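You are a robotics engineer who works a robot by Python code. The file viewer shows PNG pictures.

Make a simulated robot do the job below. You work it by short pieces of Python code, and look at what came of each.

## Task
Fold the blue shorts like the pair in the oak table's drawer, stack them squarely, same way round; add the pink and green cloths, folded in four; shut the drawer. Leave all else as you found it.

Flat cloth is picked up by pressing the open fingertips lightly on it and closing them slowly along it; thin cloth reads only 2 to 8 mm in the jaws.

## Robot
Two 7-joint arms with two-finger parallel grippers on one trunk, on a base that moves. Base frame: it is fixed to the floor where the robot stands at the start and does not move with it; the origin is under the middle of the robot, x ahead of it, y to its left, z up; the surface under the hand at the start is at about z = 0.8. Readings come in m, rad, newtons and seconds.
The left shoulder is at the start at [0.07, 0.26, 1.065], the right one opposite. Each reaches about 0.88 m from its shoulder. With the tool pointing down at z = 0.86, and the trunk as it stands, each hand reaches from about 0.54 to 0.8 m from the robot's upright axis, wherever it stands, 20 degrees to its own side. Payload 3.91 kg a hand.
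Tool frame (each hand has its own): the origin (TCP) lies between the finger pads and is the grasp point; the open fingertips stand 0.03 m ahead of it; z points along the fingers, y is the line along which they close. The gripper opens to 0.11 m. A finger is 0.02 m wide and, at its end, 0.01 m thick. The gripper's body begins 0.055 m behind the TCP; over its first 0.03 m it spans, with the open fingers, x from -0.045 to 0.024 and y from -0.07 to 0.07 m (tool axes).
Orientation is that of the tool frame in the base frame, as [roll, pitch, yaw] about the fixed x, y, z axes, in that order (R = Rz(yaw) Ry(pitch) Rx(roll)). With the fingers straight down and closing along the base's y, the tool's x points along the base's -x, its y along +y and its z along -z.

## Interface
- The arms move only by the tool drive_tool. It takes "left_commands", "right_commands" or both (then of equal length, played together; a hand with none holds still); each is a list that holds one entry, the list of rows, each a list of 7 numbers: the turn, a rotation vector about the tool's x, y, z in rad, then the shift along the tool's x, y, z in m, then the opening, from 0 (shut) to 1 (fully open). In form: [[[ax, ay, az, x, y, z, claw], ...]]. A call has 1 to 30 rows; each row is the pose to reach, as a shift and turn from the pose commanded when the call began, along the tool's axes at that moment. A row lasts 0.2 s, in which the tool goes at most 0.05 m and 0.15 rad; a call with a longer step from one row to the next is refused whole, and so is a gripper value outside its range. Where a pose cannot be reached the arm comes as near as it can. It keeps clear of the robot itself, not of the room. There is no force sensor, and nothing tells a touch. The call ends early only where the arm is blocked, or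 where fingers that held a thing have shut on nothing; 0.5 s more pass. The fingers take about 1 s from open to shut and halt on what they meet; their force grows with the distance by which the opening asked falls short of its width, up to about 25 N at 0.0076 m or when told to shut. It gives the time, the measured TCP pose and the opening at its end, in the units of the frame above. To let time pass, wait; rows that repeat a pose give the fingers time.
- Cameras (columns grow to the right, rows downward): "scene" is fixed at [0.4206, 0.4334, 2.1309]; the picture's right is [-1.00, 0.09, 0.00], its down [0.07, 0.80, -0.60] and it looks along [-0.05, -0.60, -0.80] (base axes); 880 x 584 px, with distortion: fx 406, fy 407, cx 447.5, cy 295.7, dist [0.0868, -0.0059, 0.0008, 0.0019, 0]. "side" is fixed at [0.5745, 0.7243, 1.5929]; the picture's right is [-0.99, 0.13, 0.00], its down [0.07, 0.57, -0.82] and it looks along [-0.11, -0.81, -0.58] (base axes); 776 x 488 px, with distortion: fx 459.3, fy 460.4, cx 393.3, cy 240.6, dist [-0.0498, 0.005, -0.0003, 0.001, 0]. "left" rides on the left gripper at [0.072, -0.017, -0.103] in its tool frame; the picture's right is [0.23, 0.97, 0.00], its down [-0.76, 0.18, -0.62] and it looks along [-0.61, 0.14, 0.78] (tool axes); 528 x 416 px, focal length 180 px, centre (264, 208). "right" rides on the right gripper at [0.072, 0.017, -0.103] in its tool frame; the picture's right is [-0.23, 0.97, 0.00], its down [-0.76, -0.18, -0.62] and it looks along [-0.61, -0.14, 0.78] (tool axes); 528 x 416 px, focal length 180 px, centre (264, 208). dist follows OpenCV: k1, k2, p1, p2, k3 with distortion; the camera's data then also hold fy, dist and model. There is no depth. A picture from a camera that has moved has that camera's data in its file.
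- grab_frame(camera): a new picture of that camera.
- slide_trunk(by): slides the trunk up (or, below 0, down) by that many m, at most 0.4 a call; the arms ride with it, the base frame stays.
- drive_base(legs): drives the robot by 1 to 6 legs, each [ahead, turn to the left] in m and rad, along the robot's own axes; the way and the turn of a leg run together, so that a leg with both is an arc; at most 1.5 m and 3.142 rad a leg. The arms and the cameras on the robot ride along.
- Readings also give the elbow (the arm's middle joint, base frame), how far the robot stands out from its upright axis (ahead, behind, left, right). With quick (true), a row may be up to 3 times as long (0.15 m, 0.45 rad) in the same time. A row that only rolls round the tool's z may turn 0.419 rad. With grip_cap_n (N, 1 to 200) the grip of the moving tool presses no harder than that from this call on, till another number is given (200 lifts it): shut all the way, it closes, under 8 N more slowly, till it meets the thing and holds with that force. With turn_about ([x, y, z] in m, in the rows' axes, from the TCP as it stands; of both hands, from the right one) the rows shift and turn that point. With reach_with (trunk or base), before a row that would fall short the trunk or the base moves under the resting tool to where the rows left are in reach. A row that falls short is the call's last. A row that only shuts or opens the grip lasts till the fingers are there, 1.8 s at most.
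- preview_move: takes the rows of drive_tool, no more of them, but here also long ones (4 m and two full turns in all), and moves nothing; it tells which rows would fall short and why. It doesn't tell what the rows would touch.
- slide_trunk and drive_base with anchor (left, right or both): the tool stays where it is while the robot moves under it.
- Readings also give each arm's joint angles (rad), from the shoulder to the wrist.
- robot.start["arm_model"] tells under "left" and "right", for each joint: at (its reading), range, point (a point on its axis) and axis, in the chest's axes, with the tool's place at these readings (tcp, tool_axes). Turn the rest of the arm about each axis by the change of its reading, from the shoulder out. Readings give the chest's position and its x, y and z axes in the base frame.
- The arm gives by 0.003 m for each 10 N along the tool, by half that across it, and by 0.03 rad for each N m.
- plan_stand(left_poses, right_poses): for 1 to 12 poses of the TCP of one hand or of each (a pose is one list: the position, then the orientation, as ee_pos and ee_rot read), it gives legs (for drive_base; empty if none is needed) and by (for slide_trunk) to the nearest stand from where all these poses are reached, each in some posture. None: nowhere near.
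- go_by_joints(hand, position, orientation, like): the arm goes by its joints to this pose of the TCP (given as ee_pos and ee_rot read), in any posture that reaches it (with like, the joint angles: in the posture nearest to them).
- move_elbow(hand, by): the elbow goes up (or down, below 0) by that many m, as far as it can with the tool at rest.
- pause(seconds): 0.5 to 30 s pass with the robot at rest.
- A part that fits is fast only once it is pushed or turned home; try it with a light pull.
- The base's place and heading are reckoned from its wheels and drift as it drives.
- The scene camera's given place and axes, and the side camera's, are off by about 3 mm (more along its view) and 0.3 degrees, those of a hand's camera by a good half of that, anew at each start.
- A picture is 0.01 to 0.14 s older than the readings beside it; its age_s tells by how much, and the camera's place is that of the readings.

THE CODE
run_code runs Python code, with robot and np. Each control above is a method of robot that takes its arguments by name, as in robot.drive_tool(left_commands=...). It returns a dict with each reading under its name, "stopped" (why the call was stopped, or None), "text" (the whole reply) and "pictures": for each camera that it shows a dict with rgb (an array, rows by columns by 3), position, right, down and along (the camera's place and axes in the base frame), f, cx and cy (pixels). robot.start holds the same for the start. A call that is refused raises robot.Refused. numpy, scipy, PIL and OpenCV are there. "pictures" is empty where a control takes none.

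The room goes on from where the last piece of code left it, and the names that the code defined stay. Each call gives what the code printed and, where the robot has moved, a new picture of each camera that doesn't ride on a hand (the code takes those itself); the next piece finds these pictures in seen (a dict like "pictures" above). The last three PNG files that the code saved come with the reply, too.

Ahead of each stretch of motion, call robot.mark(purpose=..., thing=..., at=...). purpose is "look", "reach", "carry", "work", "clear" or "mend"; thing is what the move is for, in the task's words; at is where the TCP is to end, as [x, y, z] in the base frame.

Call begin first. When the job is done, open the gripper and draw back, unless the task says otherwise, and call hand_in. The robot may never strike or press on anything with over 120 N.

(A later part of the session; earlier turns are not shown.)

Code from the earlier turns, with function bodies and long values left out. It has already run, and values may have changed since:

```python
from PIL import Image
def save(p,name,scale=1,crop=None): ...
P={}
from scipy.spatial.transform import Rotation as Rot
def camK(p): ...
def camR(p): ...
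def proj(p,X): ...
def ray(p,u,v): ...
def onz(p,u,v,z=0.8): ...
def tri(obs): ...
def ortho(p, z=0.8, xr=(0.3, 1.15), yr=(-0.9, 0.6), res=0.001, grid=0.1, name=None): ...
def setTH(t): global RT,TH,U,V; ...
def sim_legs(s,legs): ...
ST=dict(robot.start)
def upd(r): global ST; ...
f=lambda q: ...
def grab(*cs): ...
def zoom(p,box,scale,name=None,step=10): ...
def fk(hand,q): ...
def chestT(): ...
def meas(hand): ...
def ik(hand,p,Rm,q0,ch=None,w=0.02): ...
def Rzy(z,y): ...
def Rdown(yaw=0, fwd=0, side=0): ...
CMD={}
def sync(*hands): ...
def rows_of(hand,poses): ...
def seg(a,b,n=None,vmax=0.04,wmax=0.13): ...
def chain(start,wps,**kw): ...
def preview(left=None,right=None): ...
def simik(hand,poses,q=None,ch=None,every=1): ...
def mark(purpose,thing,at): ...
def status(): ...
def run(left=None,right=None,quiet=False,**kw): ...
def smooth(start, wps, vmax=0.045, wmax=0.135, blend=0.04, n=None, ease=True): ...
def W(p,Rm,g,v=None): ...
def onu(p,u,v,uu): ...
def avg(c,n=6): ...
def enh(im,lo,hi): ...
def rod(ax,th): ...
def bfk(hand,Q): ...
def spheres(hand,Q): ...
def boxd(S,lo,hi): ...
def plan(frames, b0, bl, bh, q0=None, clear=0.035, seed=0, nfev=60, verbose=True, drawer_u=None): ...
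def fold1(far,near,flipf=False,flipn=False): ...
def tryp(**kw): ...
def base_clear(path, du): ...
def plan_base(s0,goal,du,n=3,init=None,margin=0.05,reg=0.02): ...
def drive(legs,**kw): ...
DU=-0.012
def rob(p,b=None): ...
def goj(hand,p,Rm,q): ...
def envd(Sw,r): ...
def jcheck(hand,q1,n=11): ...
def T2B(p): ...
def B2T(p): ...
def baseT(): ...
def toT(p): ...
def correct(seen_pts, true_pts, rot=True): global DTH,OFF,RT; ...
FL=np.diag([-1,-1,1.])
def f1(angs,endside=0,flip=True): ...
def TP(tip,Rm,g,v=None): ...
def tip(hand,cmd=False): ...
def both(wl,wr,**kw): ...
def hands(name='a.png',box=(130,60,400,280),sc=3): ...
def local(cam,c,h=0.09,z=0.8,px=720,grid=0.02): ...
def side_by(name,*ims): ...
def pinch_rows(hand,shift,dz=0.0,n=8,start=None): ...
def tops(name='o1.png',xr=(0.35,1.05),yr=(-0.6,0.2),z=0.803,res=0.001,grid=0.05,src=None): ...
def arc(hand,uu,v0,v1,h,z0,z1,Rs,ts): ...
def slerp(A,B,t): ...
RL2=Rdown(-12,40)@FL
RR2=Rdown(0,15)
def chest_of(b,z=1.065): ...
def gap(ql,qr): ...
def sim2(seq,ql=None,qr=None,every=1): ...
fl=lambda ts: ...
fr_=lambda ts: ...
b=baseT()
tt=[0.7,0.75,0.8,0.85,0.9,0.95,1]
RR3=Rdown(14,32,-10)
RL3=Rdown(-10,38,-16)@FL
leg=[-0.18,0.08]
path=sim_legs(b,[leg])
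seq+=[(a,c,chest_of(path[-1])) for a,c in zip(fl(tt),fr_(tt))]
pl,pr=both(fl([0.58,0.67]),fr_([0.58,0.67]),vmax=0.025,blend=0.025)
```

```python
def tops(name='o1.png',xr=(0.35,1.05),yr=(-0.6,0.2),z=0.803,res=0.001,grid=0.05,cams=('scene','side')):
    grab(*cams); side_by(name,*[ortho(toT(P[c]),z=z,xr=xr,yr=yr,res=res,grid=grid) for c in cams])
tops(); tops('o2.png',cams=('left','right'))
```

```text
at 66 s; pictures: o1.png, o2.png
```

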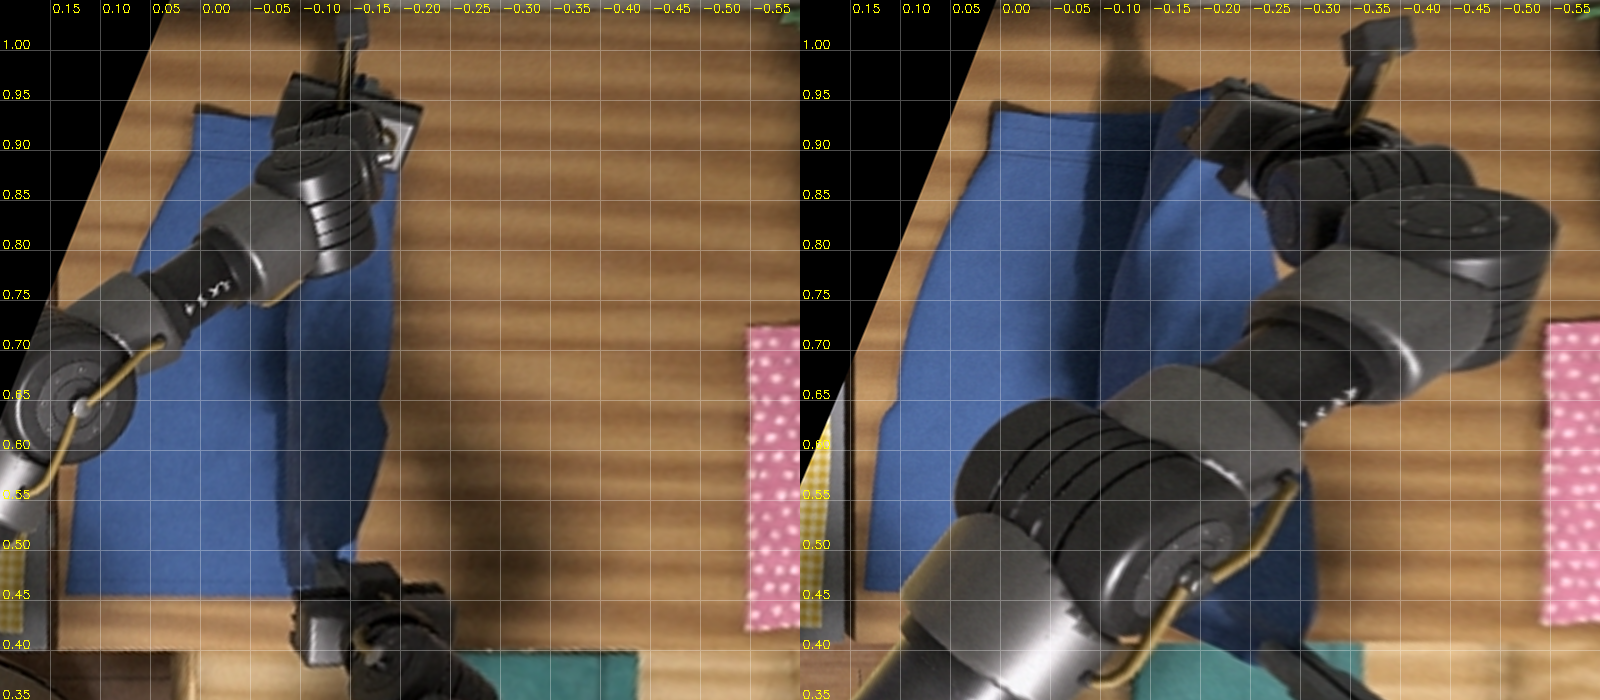

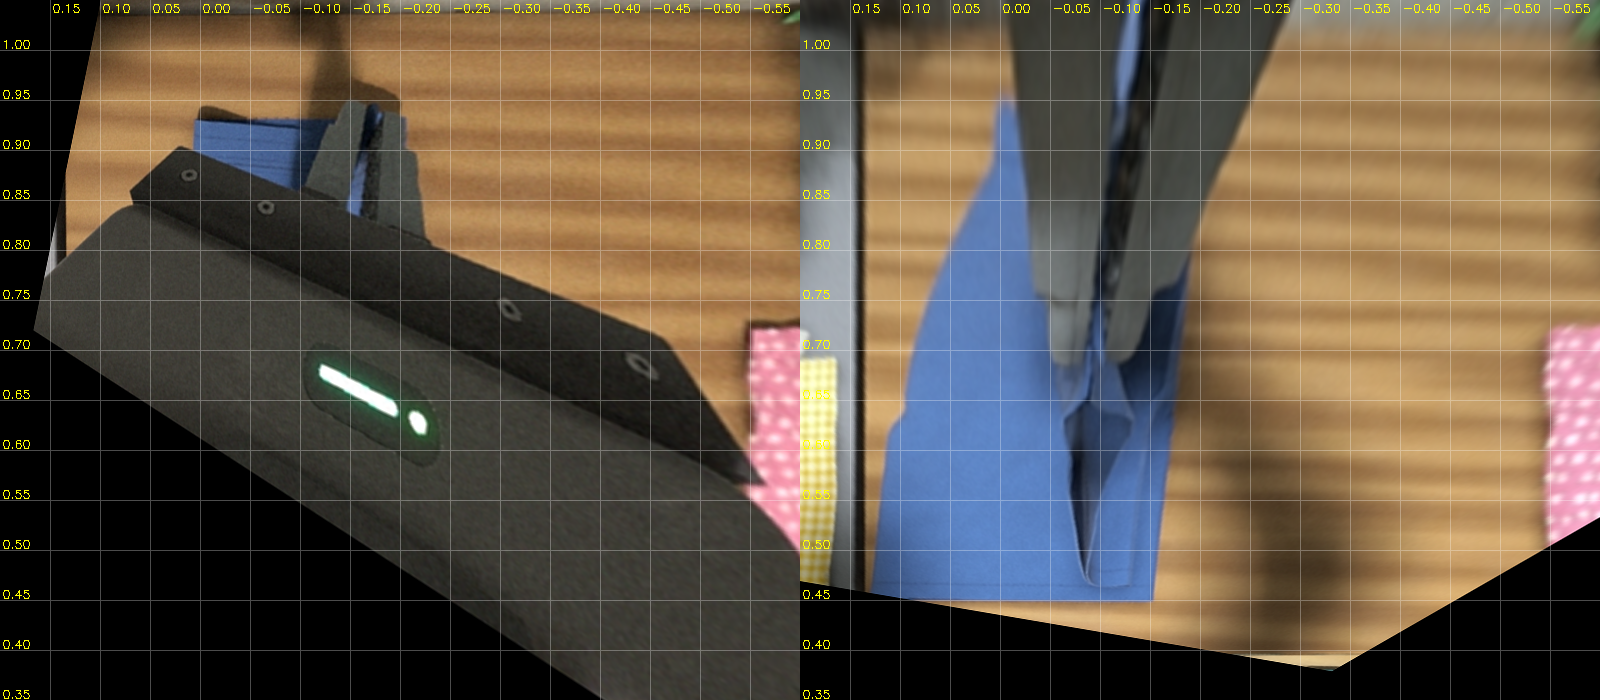

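```python
correct([[0.449,-0.153],[0.931,0.006]],[[0.453,-0.151],[0.935,0.006]],rot=False); sync()
RR3=Rdown(16,34,-10); RL3=Rdown(-10,36,-16)@FL
wl=[TP([0.921,-0.07,0.895],RL3,0),TP([0.921,-0.038,0.85],RL3,0),TP([0.921,-0.029,0.818],RL3,0)]
wr=[TP([0.476,0.0,0.96],slerp(CMD['right'][1],RR3,0.4),0),TP([0.472,0.07,0.88],slerp(CMD['right'][1],RR3,0.8),0),TP([0.472,0.105,0.818],RR3,0)]
pl,pr=both(wl,wr,vmax=0.022,blend=0.025)
if tryp(left=pl,right=pr):
    mark('work','the blue shorts',pr[-1][0]); run(left=pl,right=pr)
    tops(); grab('left','right'); hands(box=(130,80,400,280),sc=3)
```

```text
turn 0.0000 shift at points [0.004 0.001] resid [[0.0, -0.001], [0.0, 0.001]]
15 every row is in reach
left p=[ 0.9049 -0.0177  0.8424] dp=[-0.0008  0.0002  0.0011] drot=[-0.     0.    -0.002] open=0.0078 q=[ 1.78  0.71 -2.11  1.17 -0.74 -0.15 -0.49]
right p=[0.4551 0.1051 0.8428] dp=[ 0.0004 -0.0004  0.0003] drot=[ 0.001  0.002 -0.004] open=0.0046 q=[ 1.75 -0.41 -1.68  1.85 -1.27 -0.5   2.75]
t=69.5 base=[ 0.061  0.239 -0.845] chest z=1.066 stopped=None
at 70 s; pictures: scene, side, o1.png, a.png
```

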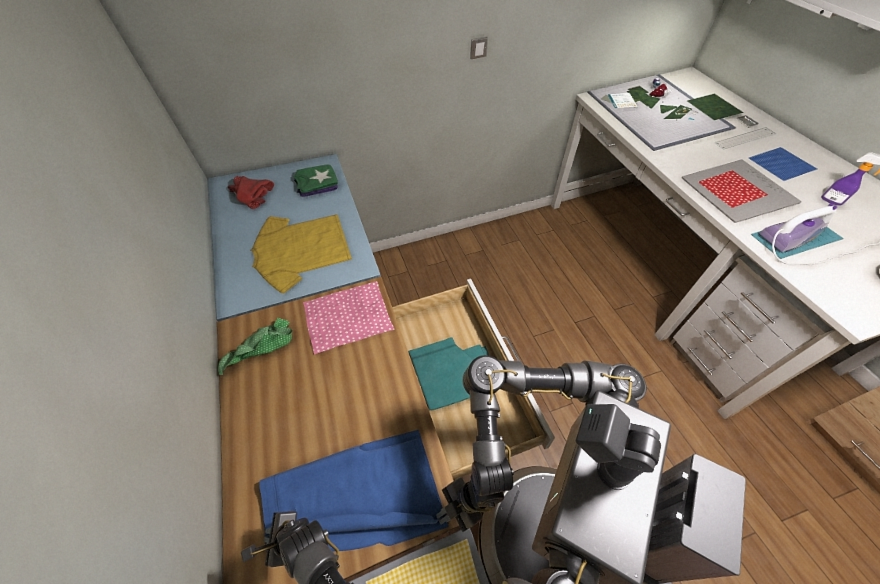

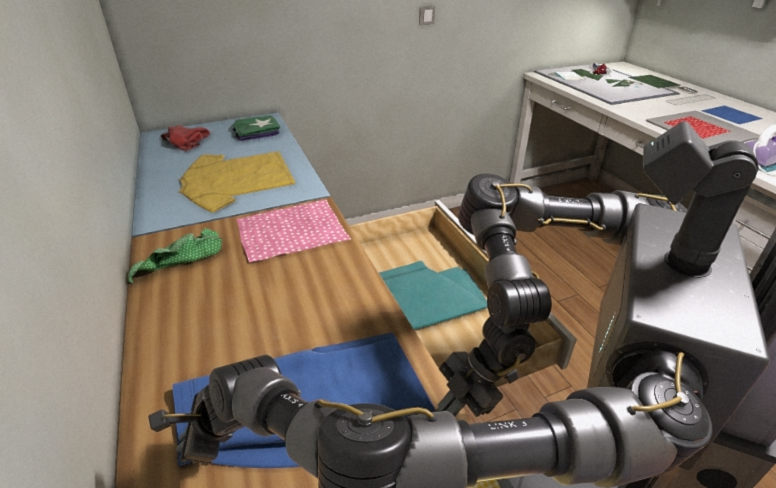

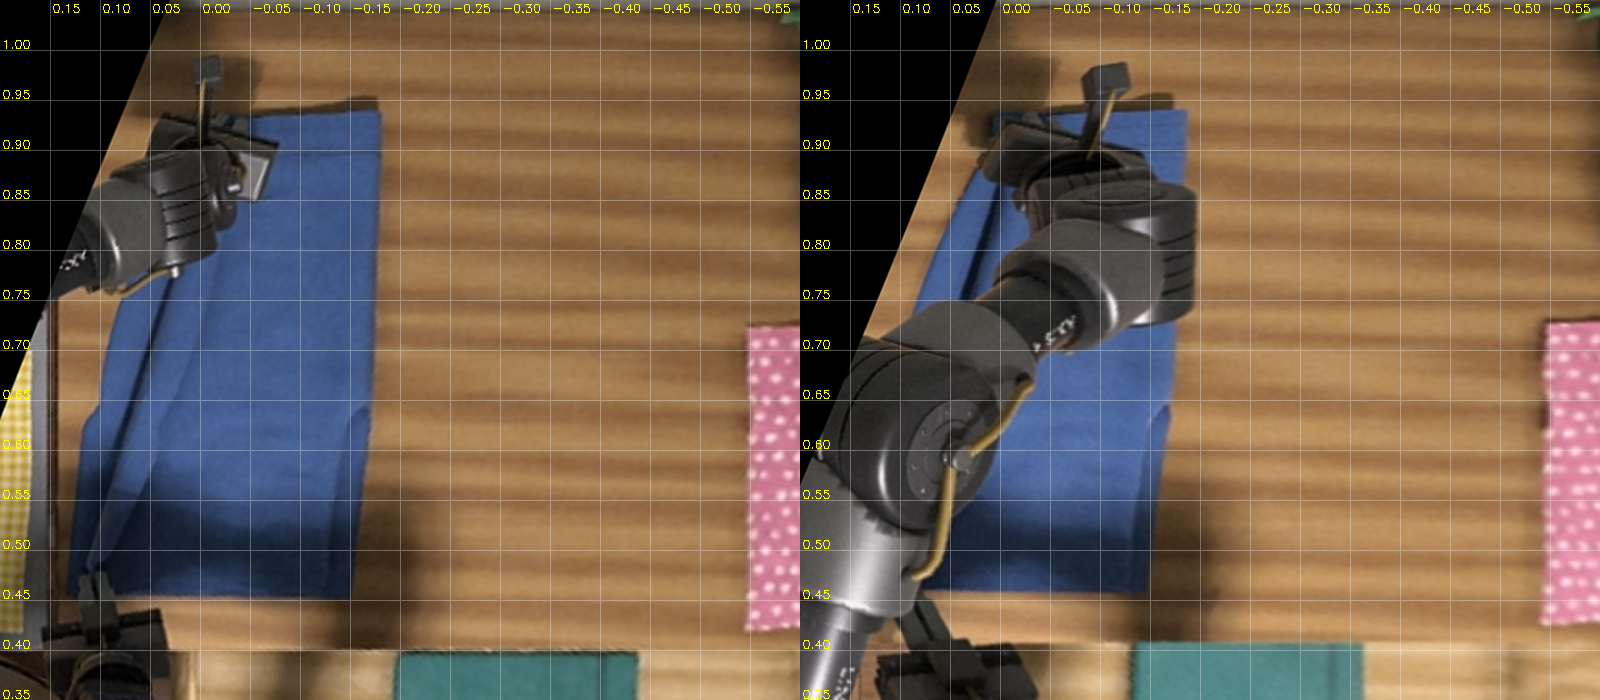

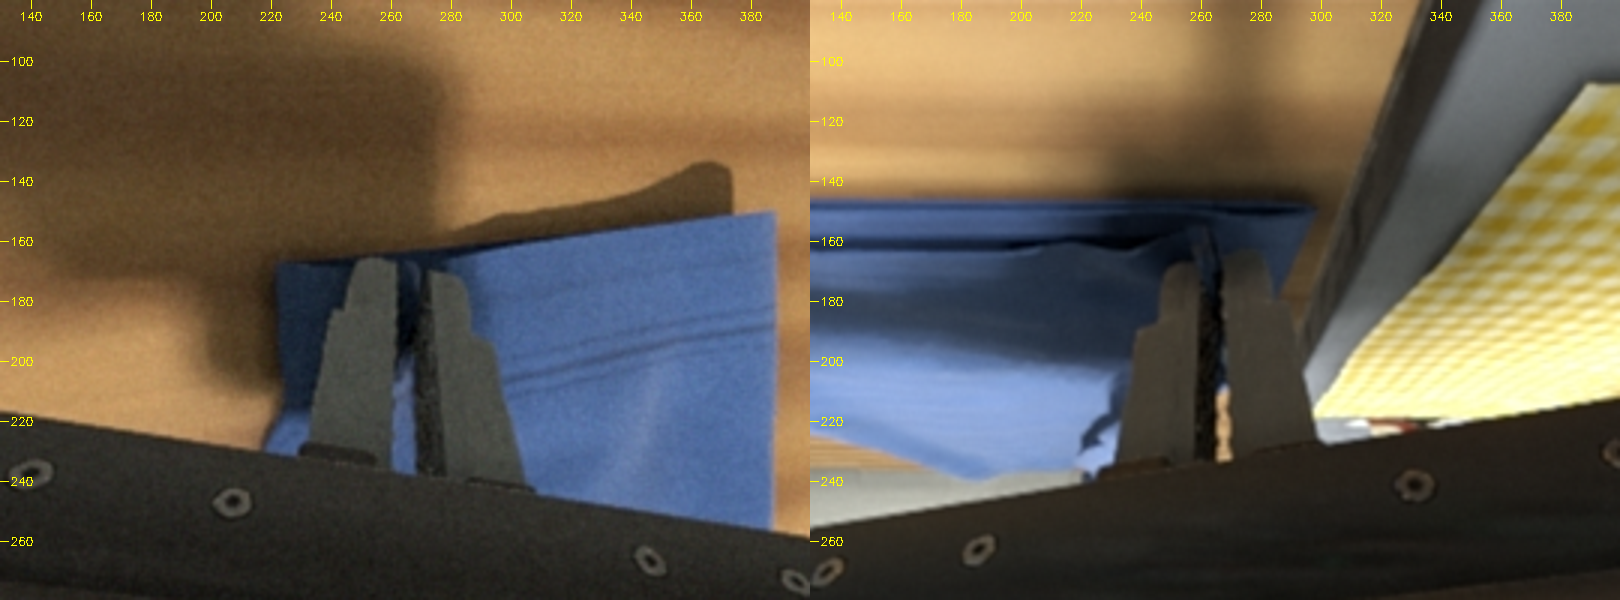

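```python
P['scene']=avg('scene',5); P['side']=avg('side',3); P['right']=avg('right',4)
a=zoom(P['scene'],(280,470,460,570),8,None,10); Image.fromarray(enh(a,0,170)).save('a.png')
a=zoom(P['right'],(150,140,330,260),8,None,10); Image.fromarray(a).save('b.png')
```

```text
at 70 s; pictures: a.png, b.png
```

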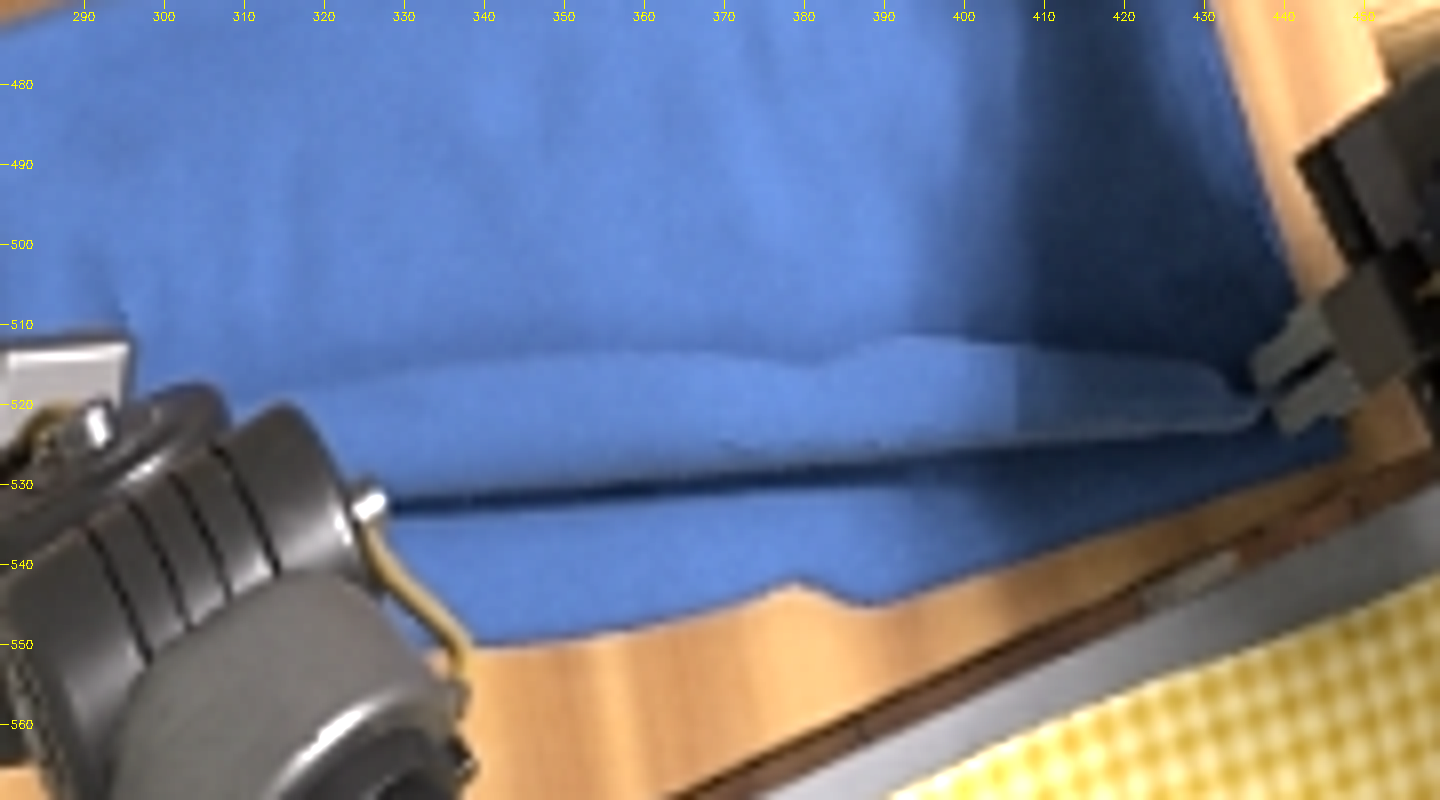

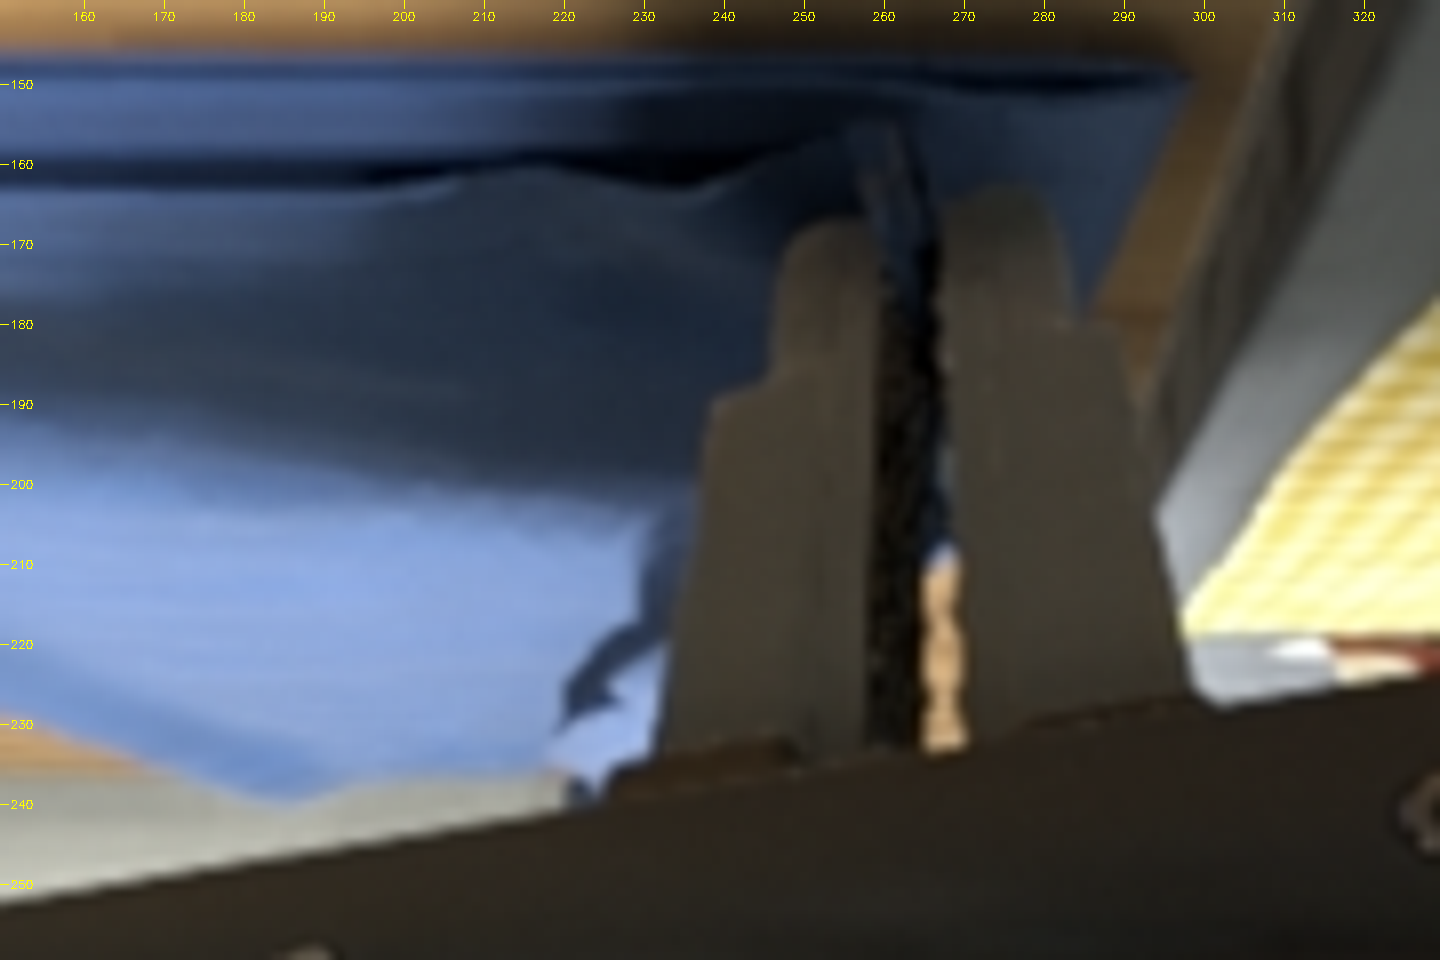

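```python
RR4=Rdown(16,36,-6)
wl=[TP([0.921,-0.017,0.821],RL3,0.28,0.006),TP([0.921,0.025,0.824],RL3,0.3,0.014),TP([0.915,0.04,0.88],RL3,0.35)]
wr=[TP([0.472,0.117,0.82],RR3,0.26,0.006),TP([0.474,0.148,0.822],RR4,0.3,0.014),TP([0.478,0.15,0.88],RR4,0.35)]
pl,pr=both(wl,wr,vmax=0.03,blend=0.012)
if tryp(left=pl,right=pr):
    mark('clear','the blue shorts',pr[-1][0]); run(left=pl,right=pr)
    tops(); grab('left','right'); hands(box=(130,80,400,280),sc=3)
```

```text
8 right hand would fall short: row 3, 4, 5, 6, 7, 8 (row 3: joint 2, 5 at its end (1 is at the shoulder); short by 0.008 m and 0.0 rad; the last pose is in reach with the trunk moved by 0.2 m; with reach_with the robot looks for a place from which the rows are in reach)
at 70 s; pictures: scene, side
```

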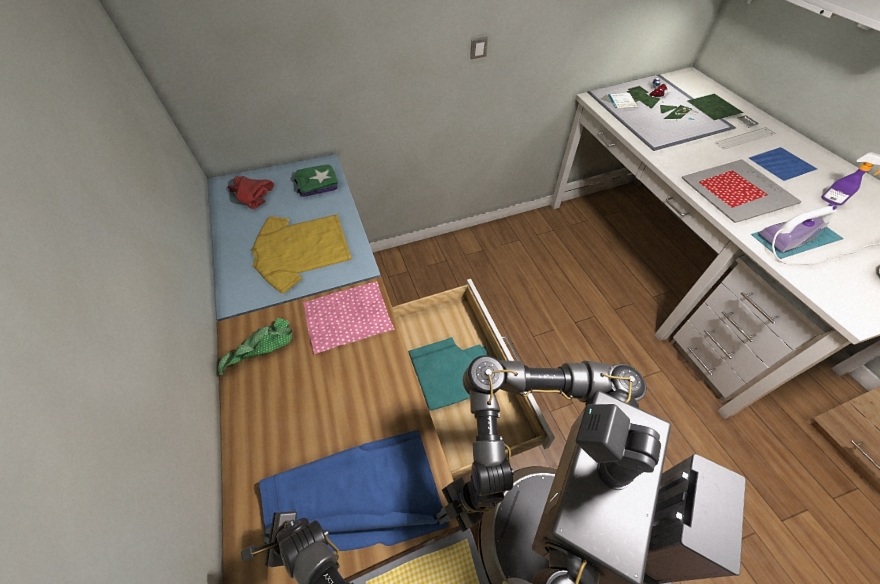

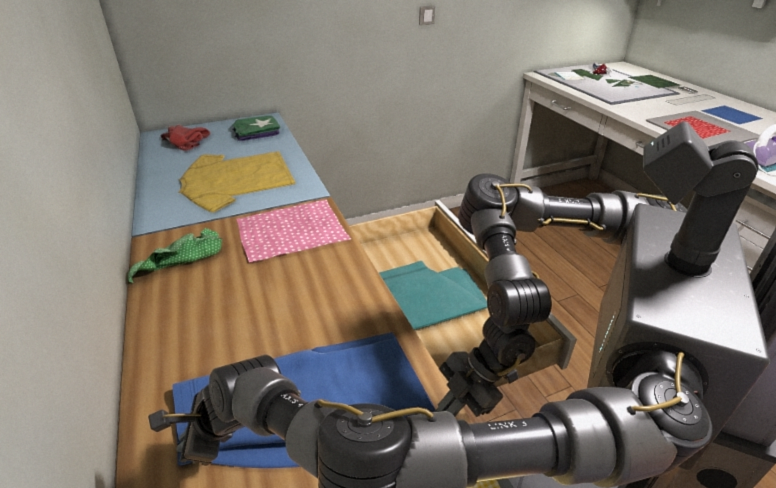

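```python
RR4=Rdown(16,35,-5);RR5=Rdown(16,35,4)
wr=[TP([0.472,0.117,0.82],RR4,0.26,0.006),TP([0.474,0.148,0.822],RR5,0.3,0.014),TP([0.48,0.148,0.88],Rdown(16,33,7),0.35)]
pl,pr=both(wl,wr,vmax=0.03,blend=0.012)
if tryp(left=pl,right=pr):
    mark('clear','the blue shorts',pr[-1][0]); run(left=pl,right=pr)
    tops(); grab('left','right'); hands(box=(130,80,400,280),sc=3)
```

```text
8 every row is in reach
left p=[0.9002 0.0513 0.9033] dp=[ 0.0004  0.0002 -0.    ] drot=[ 0.001  0.    -0.   ] open=0.0372 q=[ 1.97  0.9  -2.13  1.39 -0.86 -0.16 -0.5 ]
right p=[0.4653 0.1395 0.9054] dp=[-0.0001 -0.0005  0.0004] drot=[0.003 0.001 0.004] open=0.0376 q=[ 1.75 -0.31 -1.49  1.79 -1.12 -0.23  2.5 ]
t=71.9 base=[ 0.061  0.239 -0.845] chest z=1.065 stopped=None
at 72 s; pictures: scene, side, o1.png, a.png
```

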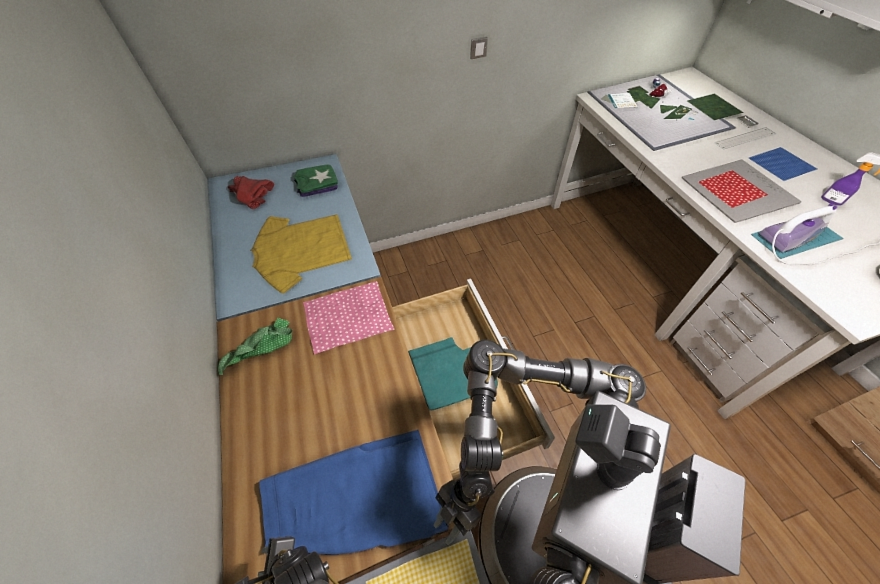

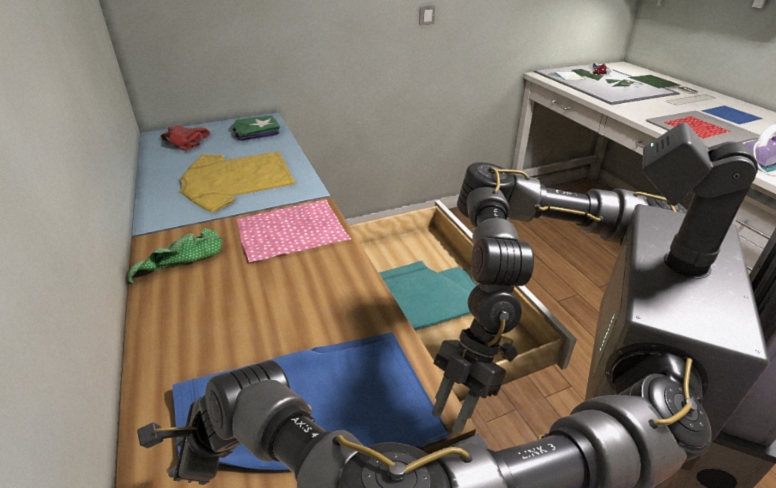

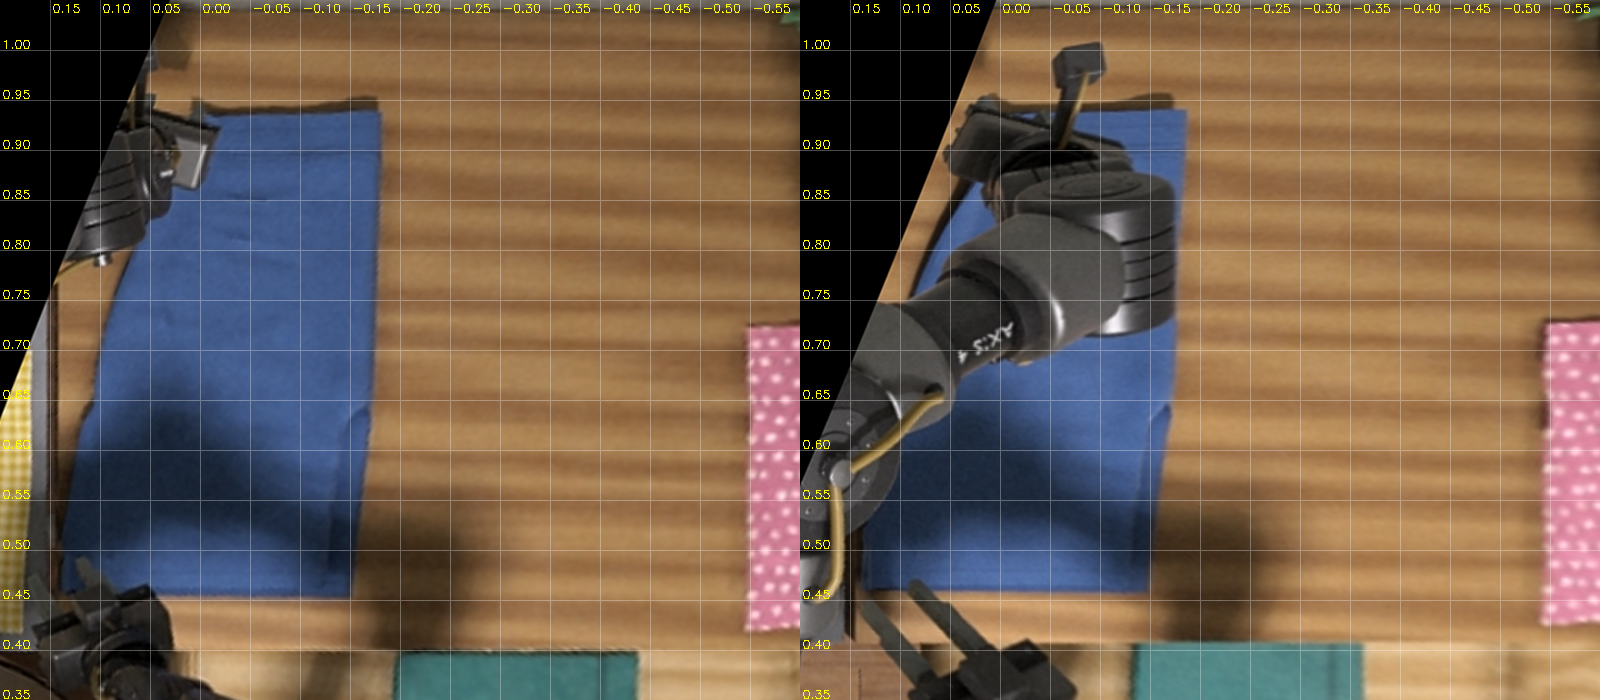

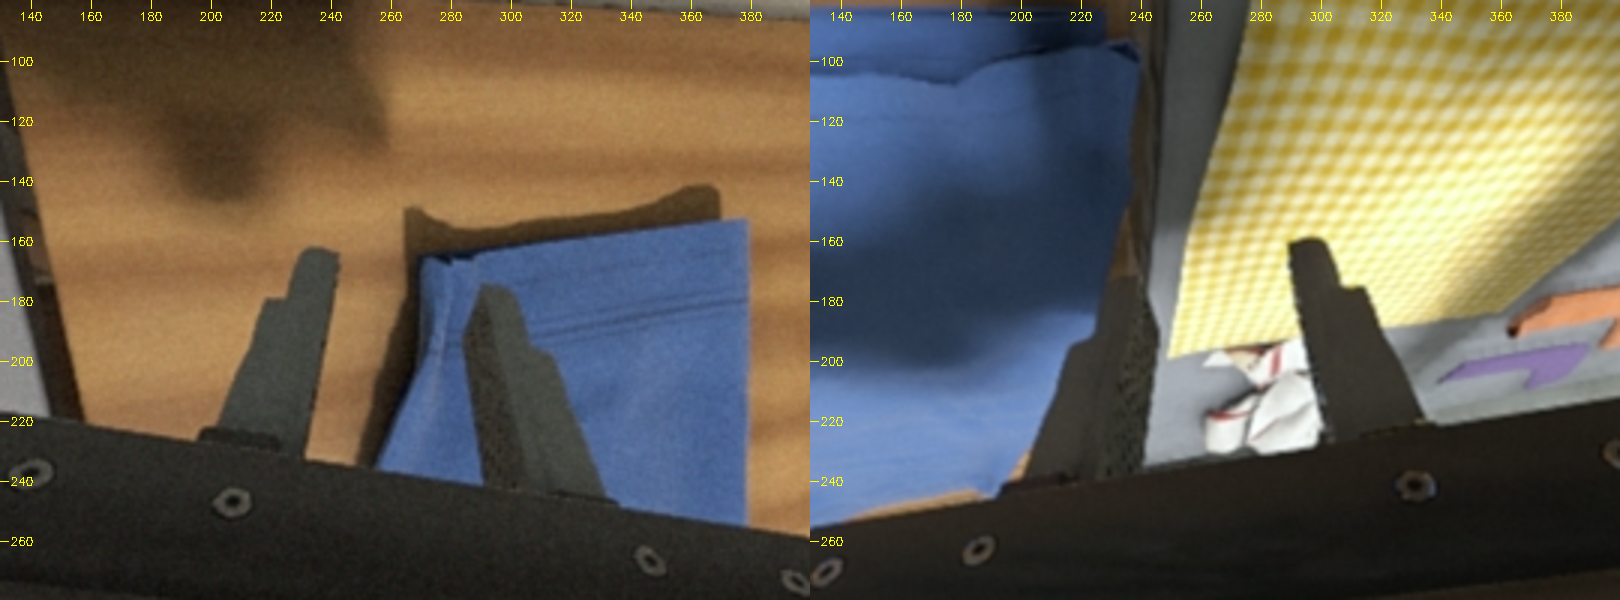

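```python
def Rcl(yaw,lead=0,splay=0):
    # fingers down, jaws closing along the horizontal direction at yaw+90; lead: tips lean along tool +y's horizontal; splay: tips lean to tool -x
    return Rdown(yaw,splay,lead)
qn={'left':np.array([2.1,0.4,-2.2,1.5,-1.2,0.4,1.4]),'right':np.array([2.0,0.2,-2.0,1.4,-1.2,0.4,0.8])}
fr=[]
for uu,zz,ld,w in [(0.48,0.803,4,[3,0.5,1.5]),(0.66,0.94,10,[0.4,0.4,1]),(0.82,0.82,15,[0.4,0.4,1]),(0.86,0.825,20,[0.3,0.3,0.6]),(0.665,0.803,8,[3,0.5,1.5])]:
    fr.append({'left':(np.array([uu,0.10,zz]),Rdown(-90,10,ld),w),'right':(np.array([uu,-0.10,zz]),Rdown(90,10,-ld),w)})
print(Rdown(-90,10,15)[:,2],Rdown(90,10,-15)[:,2])
plan(fr,[0.04,0.2,-0.4,1.07],[-0.1,-0.1,-0.9,1.06],[0.17,0.3,0.2,1.25],q0=qn,nfev=100)
b=baseT()
for h in (-0.5,-0.3): 
    bb=np.r_[b[:2],h,1.065]; plan(fr,bb,bb-1e-4,bb+1e-4,q0=qn,nfev=100)
print('lay')
fr2=[]
for vv,zz,ld in [(-0.50,1.0,0),(-0.40,0.86,10),(-0.27,0.72,25),(-0.22,0.72,30)]:
    w=[0.5,0.4,1.0]
    fr2.append({'left':(np.array([0.15,vv,zz]),Rdown(0,5,-ld),w),'right':(np.array([0.35,vv,zz]),Rdown(180,-18,ld),w)})
print(Rdown(0,5,-25)[:,2],Rdown(180,-18,25)[:,2])
for hmax in (0.2,0.5,1.0):
    plan(fr2,[-0.3,-0.5,hmax,1.065],[-0.55,-0.9,-0.3,1.0],[-0.1,0.2,hmax,1.25],q0=qn,nfev=100,drawer_u=0.025)
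```

```text
[ 0.2588 -0.1677 -0.9513] [ 0.2588  0.1677 -0.9513]
cost 0.015 base [ 0.17   0.248 -0.232  1.06 ] arm gap [0.136 0.136 0.133 0.131 0.135]
  left 0 err 0.000 z [ 0.07 -0.15 -0.99] y [1.   0.01 0.07] q [ 2.13 -0.26 -1.96  2.12 -0.82  0.04  2.58]
  left 1 err 0.000 z [ 0.19 -0.18 -0.97] y [0.98 0.03 0.18] q [ 2.31 -0.03 -2.05  1.75 -0.85  0.39  2.1 ]
  left 2 err 0.000 z [ 0.28 -0.18 -0.94] y [0.96 0.05 0.28] q [ 1.99 -0.1  -2.33  1.29 -0.73  0.3   1.77]
  left 3 err 0.000 z [ 0.39 -0.19 -0.9 ] y [0.92 0.07 0.38] q [ 1.97 -0.11 -2.36  1.22 -0.7   0.22  1.74]
  left 4 err 0.000 z [ 0.14 -0.16 -0.98] y [0.99 0.02 0.14] q [ 2.05 -0.08 -2.17  1.73 -0.79  0.18  2.07]
  right 0 err 0.000 z [ 0.07  0.18 -0.98] y [-1.    0.01 -0.07] q [ 2.11  0.87 -2.2   2.41 -0.99  0.07  1.24]
  right 1 err 0.000 z [ 0.19  0.17 -0.97] y [-0.98  0.03 -0.19] q [ 2.25  0.6  -2.12  1.81 -1.03  0.44  1.03]
  right 2 err 0.000 z [ 0.3   0.16 -0.94] y [-0.95  0.05 -0.3 ] q [ 1.89  0.33 -2.21  1.2  -0.8   0.39  0.83]
  right 3 err 0.000 z [ 0.42  0.14 -0.9 ] y [-0.91  0.07 -0.41] q [ 1.86  0.3  -2.2   1.13 -0.72  0.31  0.83]
  right 4 err 0.000 z [ 0.14  0.18 -0.97] y [-0.99  0.02 -0.14] q [ 1.99  0.58 -2.2   1.78 -0.89  0.26  0.99]
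cost 0.085 base [ 0.061  0.239 -0.5    1.065] arm gap [0.136 0.135 0.13  0.123 0.135]
  left 0 err 0.000 z [ 0.07 -0.15 -0.99] y [1.   0.01 0.07] q [ 2.1   0.16 -2.18  2.19 -0.82 -0.    2.43]
  left 1 err 0.000 z [ 0.19 -0.18 -0.97] y [0.98 0.03 0.19] q [ 2.31  0.31 -2.28  1.74 -0.89  0.38  1.93]
  left 2 err 0.000 z [ 0.29 -0.18 -0.94] y [0.96 0.05 0.28] q [ 1.96  0.25 -2.45  1.21 -0.72  0.32  1.61]
  left 3 err 0.000 z [ 0.4  -0.19 -0.9 ] y [0.92 0.08 0.39] q [ 1.93  0.25 -2.47  1.14 -0.69  0.24  1.58]
  left 4 err 0.000 z [ 0.14 -0.16 -0.98] y [0.99 0.02 0.14] q [ 2.03  0.3  -2.32  1.71 -0.8   0.18  1.9 ]
  right 0 err 0.000 z [ 0.07  0.18 -0.98] y [-1.    0.01 -0.07] q [ 2.07  0.2  -2.37  1.76 -0.61  0.4   1.08]
  right 1 err 0.000 z [ 0.26  0.17 -0.95] y [-0.96  0.05 -0.26] q [ 2.11 -0.08 -2.4   1.03 -0.59  0.82  0.99]
  right 2 err 0.001 z [ 0.7   0.09 -0.71] y [-0.72  0.11 -0.69] q [ 1.63 -0.25 -2.47  0.47 -0.28  0.4   0.97]
  right 3 err 0.004 z [ 0.85  0.02 -0.53] y [-0.52  0.21 -0.83] q [ 1.52 -0.3  -2.47  0.32 -0.17  0.2   1.04]
  right 4 err 0.000 z [ 0.14  0.17 -0.97] y [-0.99  0.02 -0.14] q [ 1.82 -0.18 -2.47  0.77 -0.66  0.86  0.85]
cost 0.031 base [ 0.061  0.239 -0.3    1.065] arm gap [0.136 0.136 0.134 0.131 0.135]
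  left 0 err 0.000 z [ 0.07 -0.15 -0.99] y [1.   0.01 0.07] q [ 2.08 -0.04 -2.13  1.99 -0.79  0.1   2.29]
  left 1 err 0.000 z [ 0.19 -0.18 -0.97] y [0.98 0.03 0.18] q [ 2.24  0.05 -2.24  1.5  -0.82  0.49  1.85]
  left 2 err 0.000 z [ 0.31 -0.2  -0.93] y [0.95 0.06 0.31] q [ 1.86 -0.06 -2.47  0.9  -0.66  0.48  1.57]
  left 3 err 0.000 z [ 0.43 -0.23 -0.87] y [0.9  0.08 0.43] q [ 1.82 -0.05 -2.47  0.82 -0.62  0.37  1.53]
  left 4 err 0.000 z [ 0.14 -0.16 -0.98] y [0.99 0.02 0.14] q [ 1.98  0.03 -2.28  1.45 -0.78  0.31  1.81]
  right 0 err 0.000 z [ 0.07  0.18 -0.98] y [-1.    0.01 -0.07] q [ 2.11  0.49 -2.37  1.97 -0.72  0.27  1.12]
  right 1 err 0.000 z [ 0.21  0.17 -0.96] y [-0.98  0.04 -0.21] q [ 2.17  0.21 -2.37  1.27 -0.74  0.71  0.96]
  right 2 err 0.000 z [ 0.48  0.14 -0.86] y [-0.88  0.08 -0.47] q [ 1.71 -0.04 -2.47  0.54 -0.47  0.64  0.91]
  right 3 err 0.000 z [ 0.65  0.1  -0.76] y [-0.76  0.1  -0.64] q [ 1.67 -0.05 -2.47  0.52 -0.34  0.44  0.97]
  right 4 err 0.000 z [ 0.14  0.17 -0.97] y [-0.99  0.02 -0.14] q [ 1.93  0.16 -2.43  1.19 -0.65  0.62  0.95]
lay
[ 0.079  -0.4226 -0.9029] [ 0.2801 -0.4226 -0.8619]
cost 0.075 base [-0.334 -0.359  0.2    1.066] arm gap [0.048 0.035 0.035 0.035]
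  left 0 err 0.001 z [ 0.08 -0.43 -0.9 ] y [ 0.11  0.9  -0.42] q [ 1.93 -0.3  -1.32  1.19 -1.36  0.27  2.9 ]
  left 1 err 0.000 z [-0.   -0.24 -0.97] y [ 0.07  0.97 -0.24] q [ 1.75 -0.17 -1.54  1.38 -1.37  0.22  2.9 ]
  left 2 err 0.000 z [ 0.11 -0.44 -0.89] y [ 0.04  0.9  -0.44] q [ 1.49  0.32 -1.74  1.77 -0.92 -0.07  2.76]
  left 3 err 0.000 z [ 0.14 -0.5  -0.86] y [ 0.05  0.87 -0.49] q [ 1.49  0.48 -1.78  1.82 -0.81 -0.03  2.65]
  right 0 err 0.000 z [ 0.3  -0.01 -0.95] y [-0.   -1.    0.01] q [ 2.21  0.43 -2.03  1.41 -1.37  0.32 -0.45]
  right 1 err 0.000 z [ 0.19 -0.11 -0.98] y [-0.04 -0.99  0.11] q [ 1.91  0.13 -2.03  1.15 -1.37  0.26 -0.36]
  right 2 err 0.000 z [ 0.4  -0.22 -0.89] y [-0.06 -0.98  0.21] q [ 1.51 -0.3  -1.91  0.54 -1.35 -0.23 -0.48]
  right 3 err 0.000 z [ 0.47 -0.11 -0.88] y [ 0.   -0.99  0.12] q [ 1.44 -0.3  -1.64  0.53 -1.28 -0.51 -0.61]
cost 0.049 base [-0.278 -0.491  0.5    1.037] arm gap [0.034 0.035 0.035 0.035]
  left 0 err 0.000 z [ 0.14 -0.28 -0.95] y [ 0.08  0.96 -0.27] q [ 2.15 -0.3  -1.38  1.39 -1.32  0.48  2.9 ]
  left 1 err 0.000 z [ 0.07 -0.2  -0.98] y [ 0.04  0.98 -0.2 ] q [ 1.89 -0.14 -1.58  1.63 -1.27  0.3   2.89]
  left 2 err 0.000 z [ 0.12 -0.44 -0.89] y [ 0.04  0.9  -0.44] q [ 1.59  0.29 -1.8   1.73 -0.9   0.16  2.52]
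  left 3 err 0.000 z [ 0.09 -0.51 -0.86] y [ 0.04  0.86 -0.51] q [ 1.6   0.39 -1.85  1.65 -0.85  0.32  2.39]
  right 0 err 0.000 z [ 0.3  -0.   -0.95] y [-0. -1. -0.] q [ 2.46  0.54 -2.15  1.81 -1.37  0.4   0.04]
  right 1 err 0.000 z [ 0.2  -0.16 -0.96] y [-0.05 -0.99  0.16] q [ 2.08  0.23 -2.14  1.51 -1.37  0.34  0.13]
  right 2 err 0.000 z [ 0.29 -0.22 -0.93] y [-0.07 -0.97  0.21] q [ 1.68 -0.23 -2.23  0.79 -1.37  0.25 -0.02]
  right 3 err 0.000 z [ 0.4  -0.14 -0.91] y [-0.02 -0.99  0.14] q [ 1.62 -0.3  -2.11  0.63 -1.37  0.05 -0.11]
cost 0.019 base [-0.12  -0.617  1.     1.027] arm gap [0.035 0.035 0.035 0.035]
  left 0 err 0.000 z [ 0.13 -0.05 -0.99] y [ 0.01  1.   -0.05] q [ 2.42 -0.3  -1.33  1.76 -1.2   0.65  2.9 ]
  left 1 err 0.000 z [ 0.08 -0.19 -0.98] y [ 0.02  0.98 -0.19] q [ 2.04 -0.14 -1.63  1.91 -1.06  0.4   2.74]
  left 2 err 0.000 z [ 0.12 -0.42 -0.9 ] y [ 0.03  0.91 -0.42] q [ 1.7   0.12 -1.91  1.66 -0.88  0.4   2.18]
  left 3 err 0.000 z [ 0.14 -0.5  -0.85] y [ 0.04  0.86 -0.5 ] q [ 1.67  0.18 -1.95  1.49 -0.86  0.57  2.01]
  right 0 err 0.000 z [ 0.24 -0.01 -0.97] y [-0.   -1.    0.01] q [ 2.82  0.69 -2.15  2.41 -1.37  0.7   0.88]
  right 1 err 0.000 z [ 0.24 -0.2  -0.95] y [-0.06 -0.98  0.19] q [ 2.28  0.4  -2.19  2.14 -1.31  0.43  0.98]
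  right 2 err 0.000 z [ 0.22 -0.37 -0.9 ] y [-0.12 -0.93  0.35] q [ 1.84 -0.01 -2.37  1.31 -1.34  0.52  0.66]
  right 3 err 0.000 z [ 0.23 -0.35 -0.91] y [-0.12 -0.94  0.33] q [ 1.78 -0.16 -2.47  0.99 -1.37  0.64  0.48]
at 72 s; pictures: none, as the robot has not moved
```

```python
def carry_back(pose,b_new,b_old=None):
    # the pose to take now so that, after driving to b_new, the hand is at pose
    b_old=baseT() if b_old is None else b_old
    dR=Rot.from_euler('z',b_old[2]-b_new[2]).as_matrix()
    return [dR@(pose[0]-np.r_[b_new[:2],0])+np.r_[b_old[:2],0],dR@pose[1],pose[2]]
b=baseT(); leg=[0.035,0.58]; bn=sim_legs(b,[leg])[-1]; print(bn, [x.min() for x in base_clear(sim_legs(b,[leg]),DU)])
HL=Rdown(-90,10,4); HR=Rdown(90,10,-4); G2=0.055/0.11
tl=carry_back(TP([0.475,0.10,0.88],HL,G2),bn); tr=carry_back(TP([0.475,-0.10,0.88],HR,G2),bn)
print(tl[0],tr[0])
pl,pr=both([W([0.62,0.03,0.95],slerp(CMD['left'][1],tl[1],0.5),0.4),tl],[W([0.36,-0.10,0.94],slerp(CMD['right'][1],tr[1],0.6),0.4),tr])
sim2([(a,c,None) for a,c in zip(pl,pr)],every=3)
if tryp(left=pl,right=pr):
    mark('reach','the blue shorts',[0.475,-0.10,0.83])
    if run(left=pl,right=pr): drive([leg]); sync()
    tops(yr=(-0.4,0.2)); tops('o2.png',cams=('left','right'),xr=(0.35,0.75),yr=(-0.25,0.2),res=0.0006)
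```

```text
[ 0.0904  0.2207 -0.2649] [np.float64(0.0841912379236775), np.float64(0.11639585353754928)]
[ 0.3177 -0.0674  0.9095] [ 0.2024 -0.2434  0.9095]
0 L [ 1.98  0.9  -2.12  1.42 -0.88 -0.17 -0.46] 0.000 R [ 1.76 -0.3  -1.49  1.79 -1.13 -0.22  2.49] 0.000 gap 0.131
3 L [ 2.06  0.83 -2.02  1.76 -1.22 -0.18  0.2 ] 0.000 R [ 1.79 -0.07 -1.48  1.92 -1.16 -0.06  2.29] 0.000 gap 0.199
6 L [ 2.12  0.69 -1.91  2.02 -1.4   0.    0.89] 0.000 R [ 1.83  0.15 -1.49  1.97 -1.21  0.12  1.99] 0.000 gap 0.173
9 L [ 2.09  0.48 -1.81  2.14 -1.38  0.14  1.5 ] 0.000 R [ 1.86  0.36 -1.53  2.02 -1.26  0.24  1.7 ] 0.000 gap 0.148
12 L [ 2.03  0.24 -1.7   2.15 -1.3   0.18  2.03] 0.000 R [ 1.88  0.58 -1.58  2.12 -1.32  0.28  1.43] 0.000 gap 0.143
15 L [ 1.98  0.07 -1.64  2.09 -1.24  0.16  2.34] 0.000 R [ 1.89  0.72 -1.63  2.14 -1.38  0.29  1.21] 0.000 gap 0.137
16 every row is in reach
left p=[ 0.3172 -0.0672  0.9088] dp=[-0.0005  0.0001 -0.0007] drot=[0.002 0.    0.   ] open=0.0553 q=[ 2.06  0.06 -1.75  2.1  -1.1   0.18  2.36]
right p=[ 0.2023 -0.2434  0.9092] dp=[-0.0002 -0.0001 -0.0003] drot=[-0.002 -0.001 -0.003] open=0.0536 q=[ 2.02  0.7  -1.82  2.15 -1.23  0.3   1.23]
t=75.9 base=[ 0.061  0.239 -0.845] chest z=1.065 stopped=None
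left p=[0.4717 0.1043 0.909 ] dp=[ 0.0015 -0.0049 -0.0005] drot=[ 0.002  0.002 -0.005] open=0.0553 q=[ 2.06  0.06 -1.75  2.1  -1.11  0.18  2.36]
right p=[ 0.4723 -0.1063  0.9092] dp=[ 0.0006 -0.005  -0.0003] drot=[ 0.001 -0.004 -0.001] open=0.0536 q=[ 2.02  0.71 -1.82  2.15 -1.23  0.3   1.22]
t=78.1 base=[ 0.087  0.222 -0.258] chest z=1.065 stopped=None
at 78 s; pictures: scene, side, o1.png, o2.png
```

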